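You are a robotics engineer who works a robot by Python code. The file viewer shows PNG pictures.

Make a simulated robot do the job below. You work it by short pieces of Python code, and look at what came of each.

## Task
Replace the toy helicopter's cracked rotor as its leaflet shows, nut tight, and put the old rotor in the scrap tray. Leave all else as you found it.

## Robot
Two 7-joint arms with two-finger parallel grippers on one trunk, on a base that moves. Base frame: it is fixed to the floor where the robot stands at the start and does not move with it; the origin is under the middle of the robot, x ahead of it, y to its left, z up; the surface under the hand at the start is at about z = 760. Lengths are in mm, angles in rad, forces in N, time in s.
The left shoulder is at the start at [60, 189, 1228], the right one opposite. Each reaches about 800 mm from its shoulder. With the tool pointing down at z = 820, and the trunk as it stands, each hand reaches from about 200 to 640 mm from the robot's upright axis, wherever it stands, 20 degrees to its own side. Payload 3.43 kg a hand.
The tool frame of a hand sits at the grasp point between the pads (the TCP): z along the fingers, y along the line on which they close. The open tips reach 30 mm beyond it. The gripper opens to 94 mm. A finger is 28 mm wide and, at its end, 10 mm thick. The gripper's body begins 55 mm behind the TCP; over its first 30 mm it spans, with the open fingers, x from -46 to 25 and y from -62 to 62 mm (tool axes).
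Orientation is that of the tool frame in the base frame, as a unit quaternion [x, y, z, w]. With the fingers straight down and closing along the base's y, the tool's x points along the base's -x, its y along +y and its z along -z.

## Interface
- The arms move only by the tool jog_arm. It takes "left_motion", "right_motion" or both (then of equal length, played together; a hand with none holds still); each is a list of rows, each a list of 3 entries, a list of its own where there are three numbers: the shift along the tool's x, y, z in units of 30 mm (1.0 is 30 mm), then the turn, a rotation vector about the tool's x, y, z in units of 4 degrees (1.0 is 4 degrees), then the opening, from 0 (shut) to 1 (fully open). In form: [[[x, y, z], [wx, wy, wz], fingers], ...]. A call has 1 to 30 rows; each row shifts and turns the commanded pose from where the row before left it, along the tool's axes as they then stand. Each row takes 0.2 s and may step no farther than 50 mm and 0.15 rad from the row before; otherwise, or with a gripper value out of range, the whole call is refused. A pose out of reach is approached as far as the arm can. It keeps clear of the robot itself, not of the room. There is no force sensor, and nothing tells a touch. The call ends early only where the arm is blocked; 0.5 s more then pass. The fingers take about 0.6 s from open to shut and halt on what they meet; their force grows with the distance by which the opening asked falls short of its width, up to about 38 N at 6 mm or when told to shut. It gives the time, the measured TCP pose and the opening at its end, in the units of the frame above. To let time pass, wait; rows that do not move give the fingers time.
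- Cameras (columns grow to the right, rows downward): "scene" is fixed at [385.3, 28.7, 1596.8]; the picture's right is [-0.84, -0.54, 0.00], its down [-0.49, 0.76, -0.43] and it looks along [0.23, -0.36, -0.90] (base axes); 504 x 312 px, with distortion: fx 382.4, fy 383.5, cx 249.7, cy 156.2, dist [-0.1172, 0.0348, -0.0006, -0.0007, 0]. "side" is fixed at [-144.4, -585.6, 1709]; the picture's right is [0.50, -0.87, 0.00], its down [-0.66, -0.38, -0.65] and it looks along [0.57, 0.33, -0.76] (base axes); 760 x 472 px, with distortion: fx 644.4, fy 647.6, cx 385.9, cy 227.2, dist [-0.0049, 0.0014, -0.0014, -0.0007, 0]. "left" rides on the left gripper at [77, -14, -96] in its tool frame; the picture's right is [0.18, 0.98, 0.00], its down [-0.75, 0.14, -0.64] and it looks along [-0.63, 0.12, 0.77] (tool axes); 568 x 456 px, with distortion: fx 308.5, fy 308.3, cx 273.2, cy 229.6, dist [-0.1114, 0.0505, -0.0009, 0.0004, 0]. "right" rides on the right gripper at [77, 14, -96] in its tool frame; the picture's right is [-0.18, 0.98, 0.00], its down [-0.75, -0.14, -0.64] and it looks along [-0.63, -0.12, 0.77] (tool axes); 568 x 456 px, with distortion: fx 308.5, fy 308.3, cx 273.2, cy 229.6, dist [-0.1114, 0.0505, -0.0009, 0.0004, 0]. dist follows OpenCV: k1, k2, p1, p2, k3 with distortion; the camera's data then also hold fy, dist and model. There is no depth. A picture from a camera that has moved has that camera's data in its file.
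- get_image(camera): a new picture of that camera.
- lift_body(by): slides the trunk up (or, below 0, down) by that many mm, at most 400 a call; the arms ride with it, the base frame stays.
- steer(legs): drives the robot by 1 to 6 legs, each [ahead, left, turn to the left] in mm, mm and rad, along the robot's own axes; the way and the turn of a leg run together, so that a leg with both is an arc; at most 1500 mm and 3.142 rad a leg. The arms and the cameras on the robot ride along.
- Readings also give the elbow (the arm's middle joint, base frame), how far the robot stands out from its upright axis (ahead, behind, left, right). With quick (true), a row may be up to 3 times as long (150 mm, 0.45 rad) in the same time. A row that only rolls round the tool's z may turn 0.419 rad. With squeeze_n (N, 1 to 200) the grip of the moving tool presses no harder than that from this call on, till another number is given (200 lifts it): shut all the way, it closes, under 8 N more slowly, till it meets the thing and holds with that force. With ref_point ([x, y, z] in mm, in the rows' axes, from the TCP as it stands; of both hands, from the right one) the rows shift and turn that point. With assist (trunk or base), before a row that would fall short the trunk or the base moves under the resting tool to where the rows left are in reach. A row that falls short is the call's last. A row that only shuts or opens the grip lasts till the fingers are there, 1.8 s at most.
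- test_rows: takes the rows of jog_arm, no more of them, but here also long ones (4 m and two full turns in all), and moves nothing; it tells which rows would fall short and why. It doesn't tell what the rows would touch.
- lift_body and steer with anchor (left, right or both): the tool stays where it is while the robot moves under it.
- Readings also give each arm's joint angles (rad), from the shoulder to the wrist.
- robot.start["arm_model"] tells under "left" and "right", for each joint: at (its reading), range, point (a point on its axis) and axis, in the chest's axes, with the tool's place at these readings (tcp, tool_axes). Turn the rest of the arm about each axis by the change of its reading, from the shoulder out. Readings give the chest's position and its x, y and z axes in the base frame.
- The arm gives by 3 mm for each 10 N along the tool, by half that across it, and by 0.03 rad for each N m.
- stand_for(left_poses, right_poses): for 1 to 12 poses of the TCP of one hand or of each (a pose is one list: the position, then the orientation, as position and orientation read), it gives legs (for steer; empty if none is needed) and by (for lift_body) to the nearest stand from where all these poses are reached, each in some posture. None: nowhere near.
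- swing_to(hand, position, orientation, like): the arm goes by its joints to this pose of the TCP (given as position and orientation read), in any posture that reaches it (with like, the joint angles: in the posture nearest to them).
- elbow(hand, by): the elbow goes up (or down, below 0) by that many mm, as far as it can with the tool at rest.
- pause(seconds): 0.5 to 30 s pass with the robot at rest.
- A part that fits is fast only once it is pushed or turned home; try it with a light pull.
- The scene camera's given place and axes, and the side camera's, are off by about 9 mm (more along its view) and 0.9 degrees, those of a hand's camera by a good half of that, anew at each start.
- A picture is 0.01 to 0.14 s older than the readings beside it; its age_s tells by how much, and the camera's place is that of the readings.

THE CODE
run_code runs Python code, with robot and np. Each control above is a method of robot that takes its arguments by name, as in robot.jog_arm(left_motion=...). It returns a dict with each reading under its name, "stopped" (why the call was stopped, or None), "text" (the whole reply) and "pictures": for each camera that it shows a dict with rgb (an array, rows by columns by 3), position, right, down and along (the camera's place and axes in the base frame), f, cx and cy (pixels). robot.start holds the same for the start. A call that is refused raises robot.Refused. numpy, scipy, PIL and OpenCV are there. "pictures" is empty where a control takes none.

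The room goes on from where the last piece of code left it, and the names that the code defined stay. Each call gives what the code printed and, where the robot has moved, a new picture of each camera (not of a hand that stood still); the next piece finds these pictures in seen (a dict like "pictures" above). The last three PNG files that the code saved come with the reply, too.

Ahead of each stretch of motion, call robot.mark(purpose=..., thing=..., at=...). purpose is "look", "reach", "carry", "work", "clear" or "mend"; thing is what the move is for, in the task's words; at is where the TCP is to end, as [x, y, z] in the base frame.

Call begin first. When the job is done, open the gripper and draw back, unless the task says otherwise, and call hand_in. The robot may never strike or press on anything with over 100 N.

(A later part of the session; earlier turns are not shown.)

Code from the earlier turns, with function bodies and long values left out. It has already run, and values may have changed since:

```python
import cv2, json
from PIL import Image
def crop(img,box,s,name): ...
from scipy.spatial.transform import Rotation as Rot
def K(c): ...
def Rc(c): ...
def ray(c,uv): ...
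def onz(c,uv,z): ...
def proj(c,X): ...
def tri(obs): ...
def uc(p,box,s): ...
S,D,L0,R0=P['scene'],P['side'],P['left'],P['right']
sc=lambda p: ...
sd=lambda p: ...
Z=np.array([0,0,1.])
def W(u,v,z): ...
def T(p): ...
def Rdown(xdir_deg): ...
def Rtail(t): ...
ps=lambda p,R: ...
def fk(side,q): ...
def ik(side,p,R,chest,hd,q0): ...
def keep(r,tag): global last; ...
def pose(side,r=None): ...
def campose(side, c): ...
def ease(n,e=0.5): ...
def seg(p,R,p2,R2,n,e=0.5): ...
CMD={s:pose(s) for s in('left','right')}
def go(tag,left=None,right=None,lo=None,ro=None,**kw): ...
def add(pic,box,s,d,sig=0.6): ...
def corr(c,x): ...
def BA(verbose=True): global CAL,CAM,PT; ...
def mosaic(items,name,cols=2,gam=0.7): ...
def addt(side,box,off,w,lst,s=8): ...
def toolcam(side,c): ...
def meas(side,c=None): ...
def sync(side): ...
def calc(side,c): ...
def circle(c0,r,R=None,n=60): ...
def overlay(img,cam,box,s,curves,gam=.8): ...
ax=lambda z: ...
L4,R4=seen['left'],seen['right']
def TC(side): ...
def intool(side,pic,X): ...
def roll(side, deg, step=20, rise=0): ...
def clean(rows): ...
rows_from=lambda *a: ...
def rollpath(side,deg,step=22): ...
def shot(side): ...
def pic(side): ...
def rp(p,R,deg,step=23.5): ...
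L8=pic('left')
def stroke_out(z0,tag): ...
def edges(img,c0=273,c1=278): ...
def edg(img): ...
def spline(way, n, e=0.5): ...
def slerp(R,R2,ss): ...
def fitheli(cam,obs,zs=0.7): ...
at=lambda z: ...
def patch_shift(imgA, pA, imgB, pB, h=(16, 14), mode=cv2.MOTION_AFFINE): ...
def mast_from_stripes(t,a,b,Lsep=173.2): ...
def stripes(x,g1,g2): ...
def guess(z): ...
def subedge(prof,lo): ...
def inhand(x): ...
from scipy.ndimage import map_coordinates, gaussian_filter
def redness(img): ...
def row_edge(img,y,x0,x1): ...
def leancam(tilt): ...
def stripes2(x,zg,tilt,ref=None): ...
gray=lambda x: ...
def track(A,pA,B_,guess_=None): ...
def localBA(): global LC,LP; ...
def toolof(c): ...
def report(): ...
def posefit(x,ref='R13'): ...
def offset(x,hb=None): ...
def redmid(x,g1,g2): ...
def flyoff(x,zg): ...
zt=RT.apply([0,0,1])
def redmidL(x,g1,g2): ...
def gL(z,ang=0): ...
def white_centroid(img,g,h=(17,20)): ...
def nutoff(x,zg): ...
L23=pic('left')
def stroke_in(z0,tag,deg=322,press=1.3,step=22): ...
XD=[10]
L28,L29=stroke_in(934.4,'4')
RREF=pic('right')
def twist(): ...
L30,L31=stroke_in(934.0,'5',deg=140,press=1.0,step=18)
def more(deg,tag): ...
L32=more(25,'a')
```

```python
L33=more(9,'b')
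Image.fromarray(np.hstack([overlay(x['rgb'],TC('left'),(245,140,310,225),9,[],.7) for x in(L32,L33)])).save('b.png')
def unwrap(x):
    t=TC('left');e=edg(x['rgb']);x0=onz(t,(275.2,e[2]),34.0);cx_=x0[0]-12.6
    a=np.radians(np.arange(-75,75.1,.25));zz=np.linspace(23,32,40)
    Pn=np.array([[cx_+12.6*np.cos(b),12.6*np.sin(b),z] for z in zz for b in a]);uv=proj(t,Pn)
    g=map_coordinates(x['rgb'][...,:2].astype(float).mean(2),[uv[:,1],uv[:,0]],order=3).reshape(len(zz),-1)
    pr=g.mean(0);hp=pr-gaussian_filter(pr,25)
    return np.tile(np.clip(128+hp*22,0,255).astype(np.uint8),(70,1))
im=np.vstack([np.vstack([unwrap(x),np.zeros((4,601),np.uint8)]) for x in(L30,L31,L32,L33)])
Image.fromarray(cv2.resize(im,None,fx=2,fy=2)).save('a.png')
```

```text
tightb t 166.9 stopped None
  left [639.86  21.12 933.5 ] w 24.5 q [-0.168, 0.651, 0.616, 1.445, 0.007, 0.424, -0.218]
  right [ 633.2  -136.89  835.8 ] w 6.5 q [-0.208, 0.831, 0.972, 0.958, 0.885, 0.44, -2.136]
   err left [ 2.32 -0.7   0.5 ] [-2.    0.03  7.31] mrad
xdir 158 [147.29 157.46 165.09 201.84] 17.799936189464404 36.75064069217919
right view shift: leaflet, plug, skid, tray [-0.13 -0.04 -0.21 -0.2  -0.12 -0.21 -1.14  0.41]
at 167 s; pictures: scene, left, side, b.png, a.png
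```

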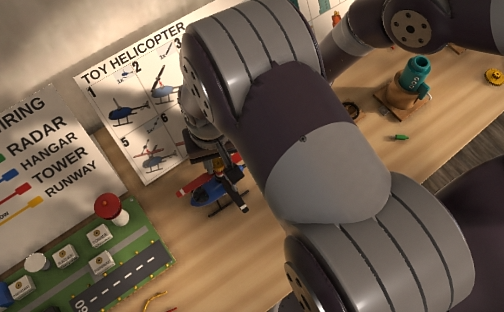

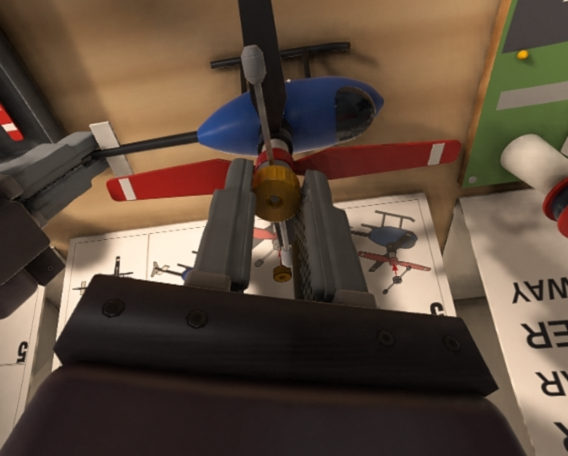

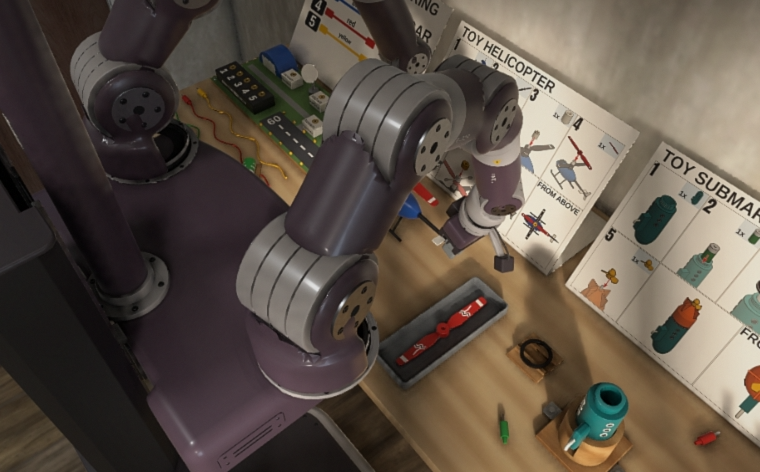

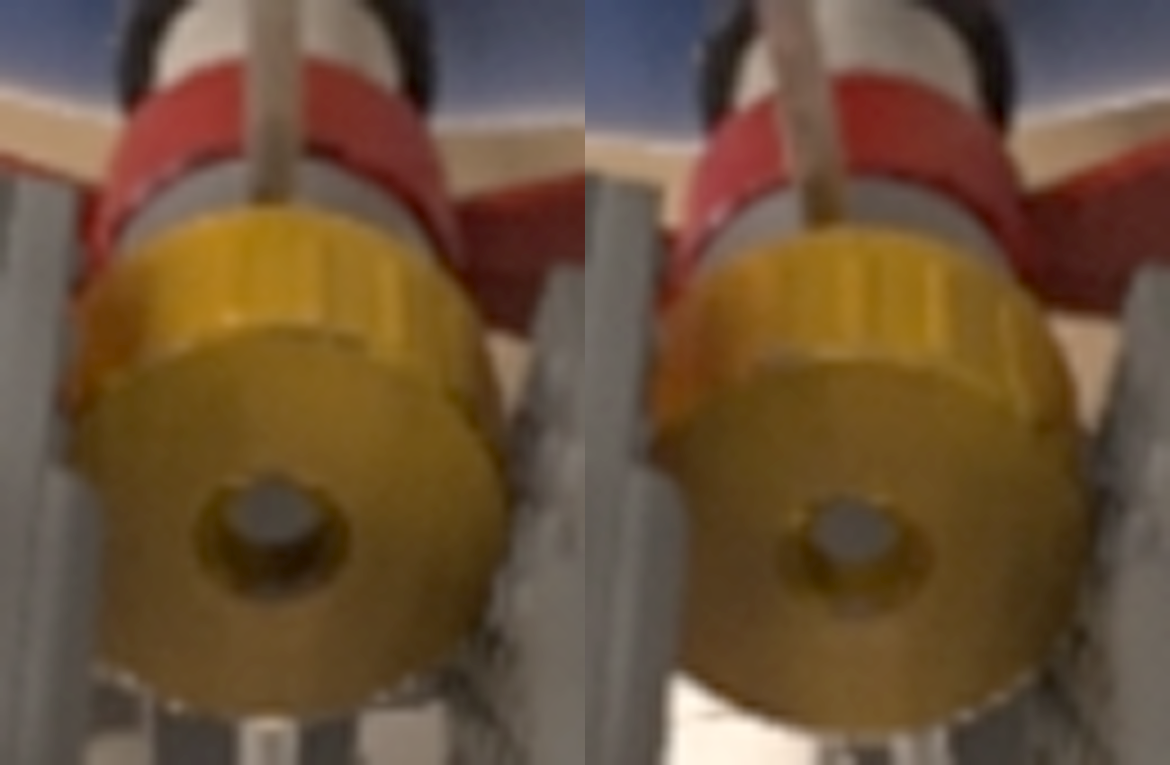

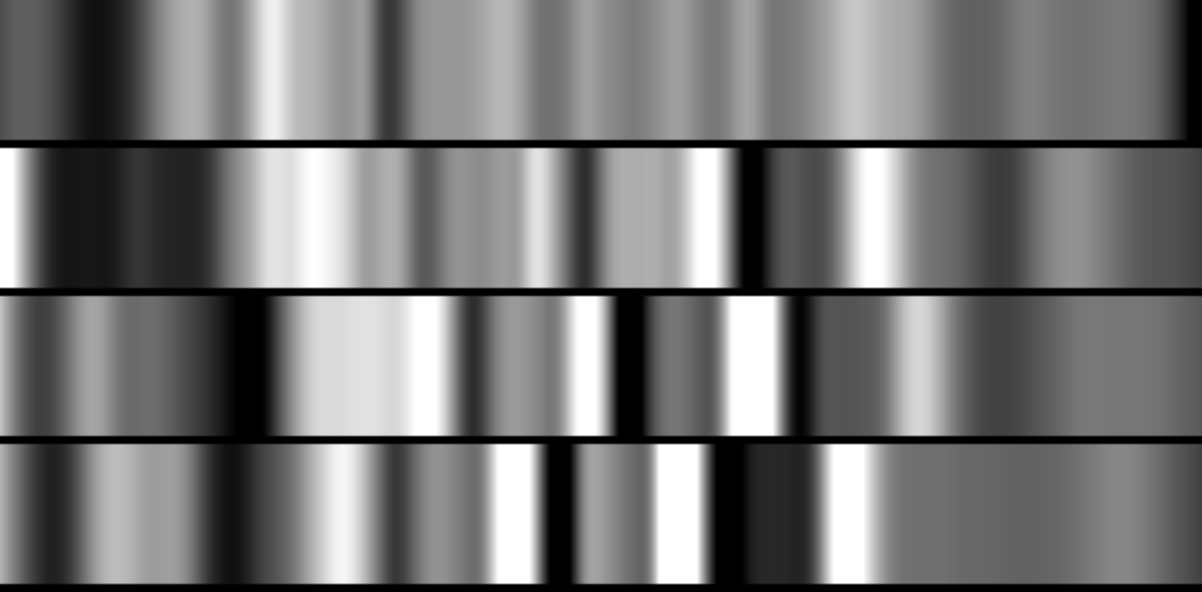

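```python
pl,Rl=CMD['left'];pr,Rr=CMD['right']
robot.mark(purpose='clear',thing="nut and helicopter's tail",at=W(570,70,1010).tolist())
r=go('letgo',left=[(pl+Z*.7,Rl),(pl+Z*.7,Rl)],lo=[0,.42])
lp=[(pl+Z*d,Rl) for d in(1,7,18,34)]+[(q,Rl) for q in spline([pl+Z*34,pl+Z*55+W(-8,4,0),W(590,55,1005)],6,.6)]
rp_=[(pr,Rr),(pr-zt*8,Rr),(pr-zt*24,Rr),(pr-zt*46,Rr)]+[(q,Rr) for q in spline([pr-zt*46,pr-zt*75+W(-6,-3,0),W(580,-225,940)],6,.6)]
r=go('clear',left=lp,right=rp_,lo=list(np.linspace(.42,.8,10)),ro=[.25]*4+list(np.linspace(.35,.8,6)))
```

```text
letgo t 167.5 stopped None
  left [639.36  21.04 933.5 ] w 39.0 q [-0.168, 0.649, 0.618, 1.449, 0.007, 0.424, -0.218]
  right [ 633.18 -137.11  835.2 ] w 6.5 q [-0.208, 0.831, 0.972, 0.958, 0.885, 0.44, -2.14]
   err left [ 1.81 -0.78 -0.2 ] [-4.    0.07  9.18] mrad
clear t 170.2 stopped None
  left [ 591.07   54.02 1006.2 ] w 75.0 q [-0.101, 0.335, 0.646, 1.719, -0.005, 0.438, -0.284]
  right [ 580.82 -226.29  938.6 ] w 75.3 q [0.021, 0.281, 1.141, 1.356, 0.806, 0.489, -2.285]
   err left [ 1.07 -0.98  1.2 ] [-0.07 -4.   -1.6 ] mrad
   err right [ 0.82 -1.29 -1.4 ] [-4.63  2.3  -1.16] mrad
at 170 s; pictures: scene, right, left, side
```

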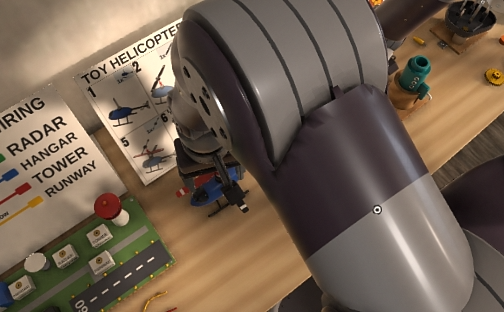

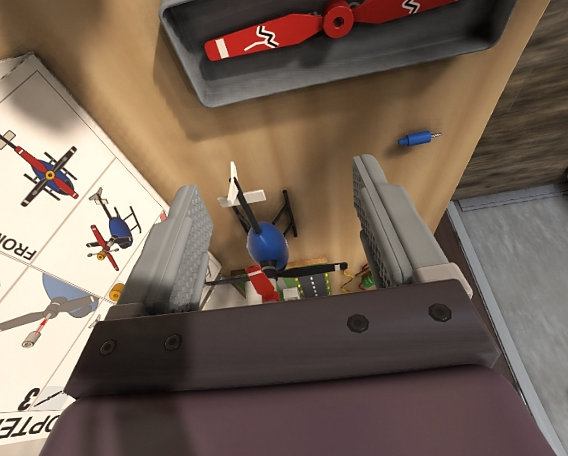

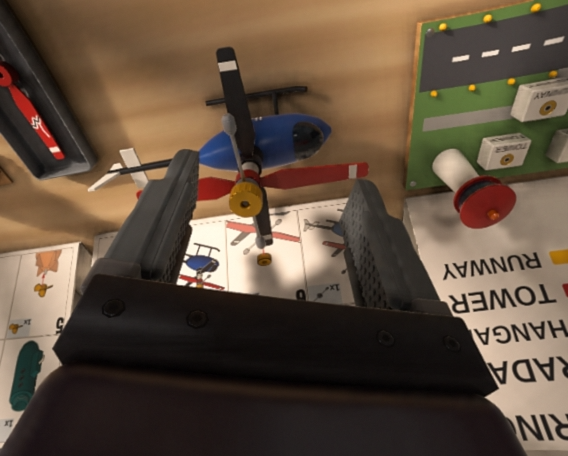

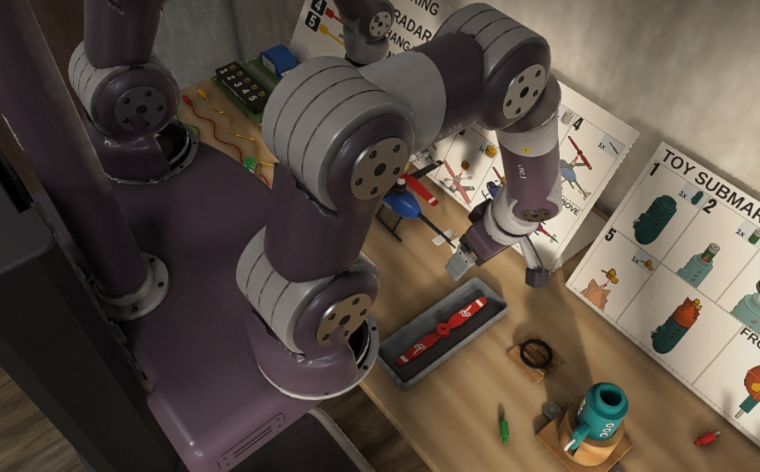

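```python
Lf=seen['left'];c=calc('left',Lf)
cur=[(PT[k]+W(3.3,1.5,0),(0,255,0)) for k in('bn','fn','ff','rn','nut','snr','snf','skrn')]
Image.fromarray(overlay(Lf['rgb'],c,(80,35,390,275),3.7,cur)).save('a.png')
Image.fromarray(np.hstack([overlay(x['rgb'],c,(360,250,760,472),1.5,[],1) for x in(D,seen['side'])])).save('b.png')
```

```text
at 170 s; pictures: a.png, b.png
```

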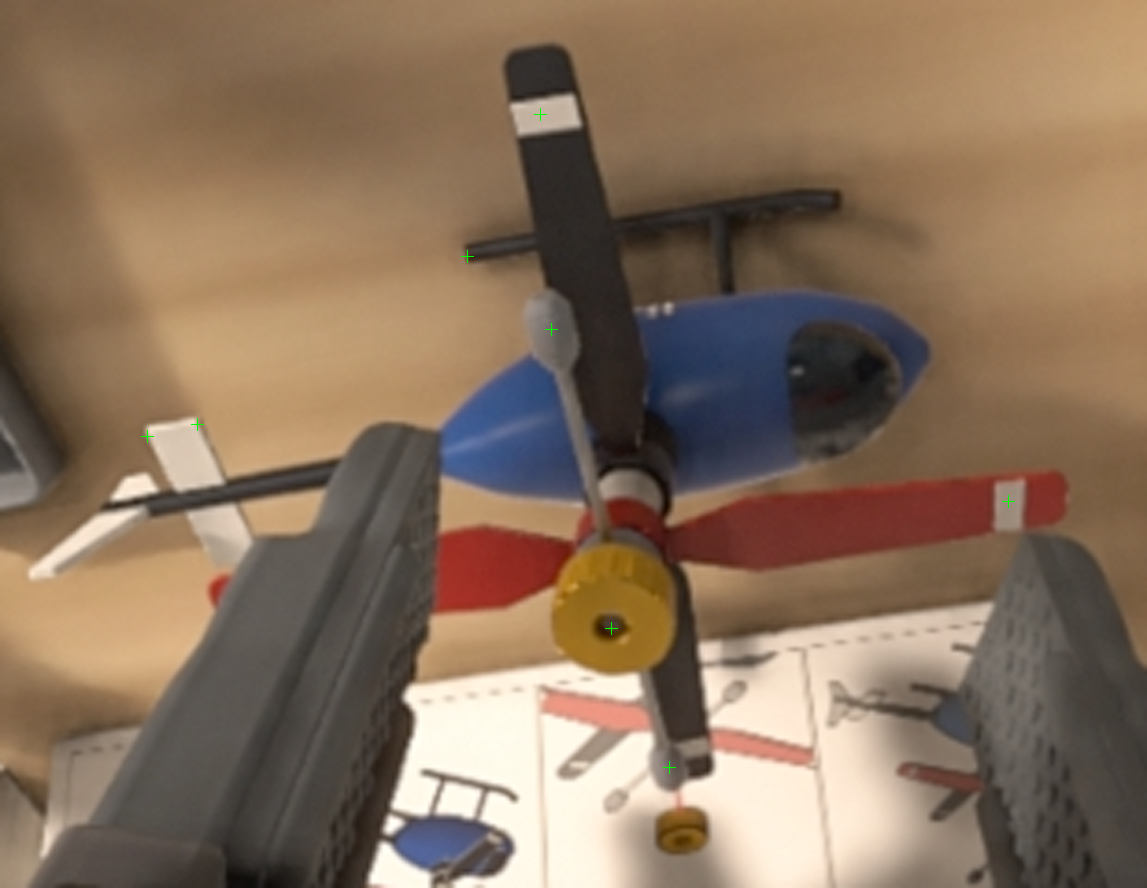

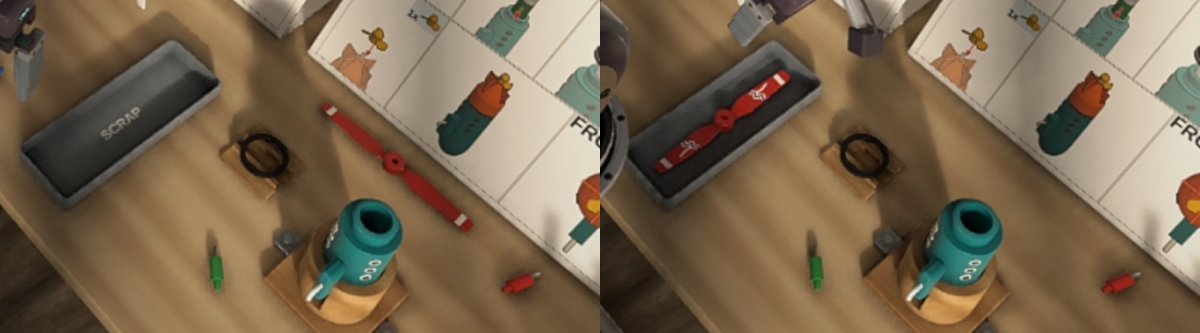

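Request:
hand_in()

```text
Handed in.
```

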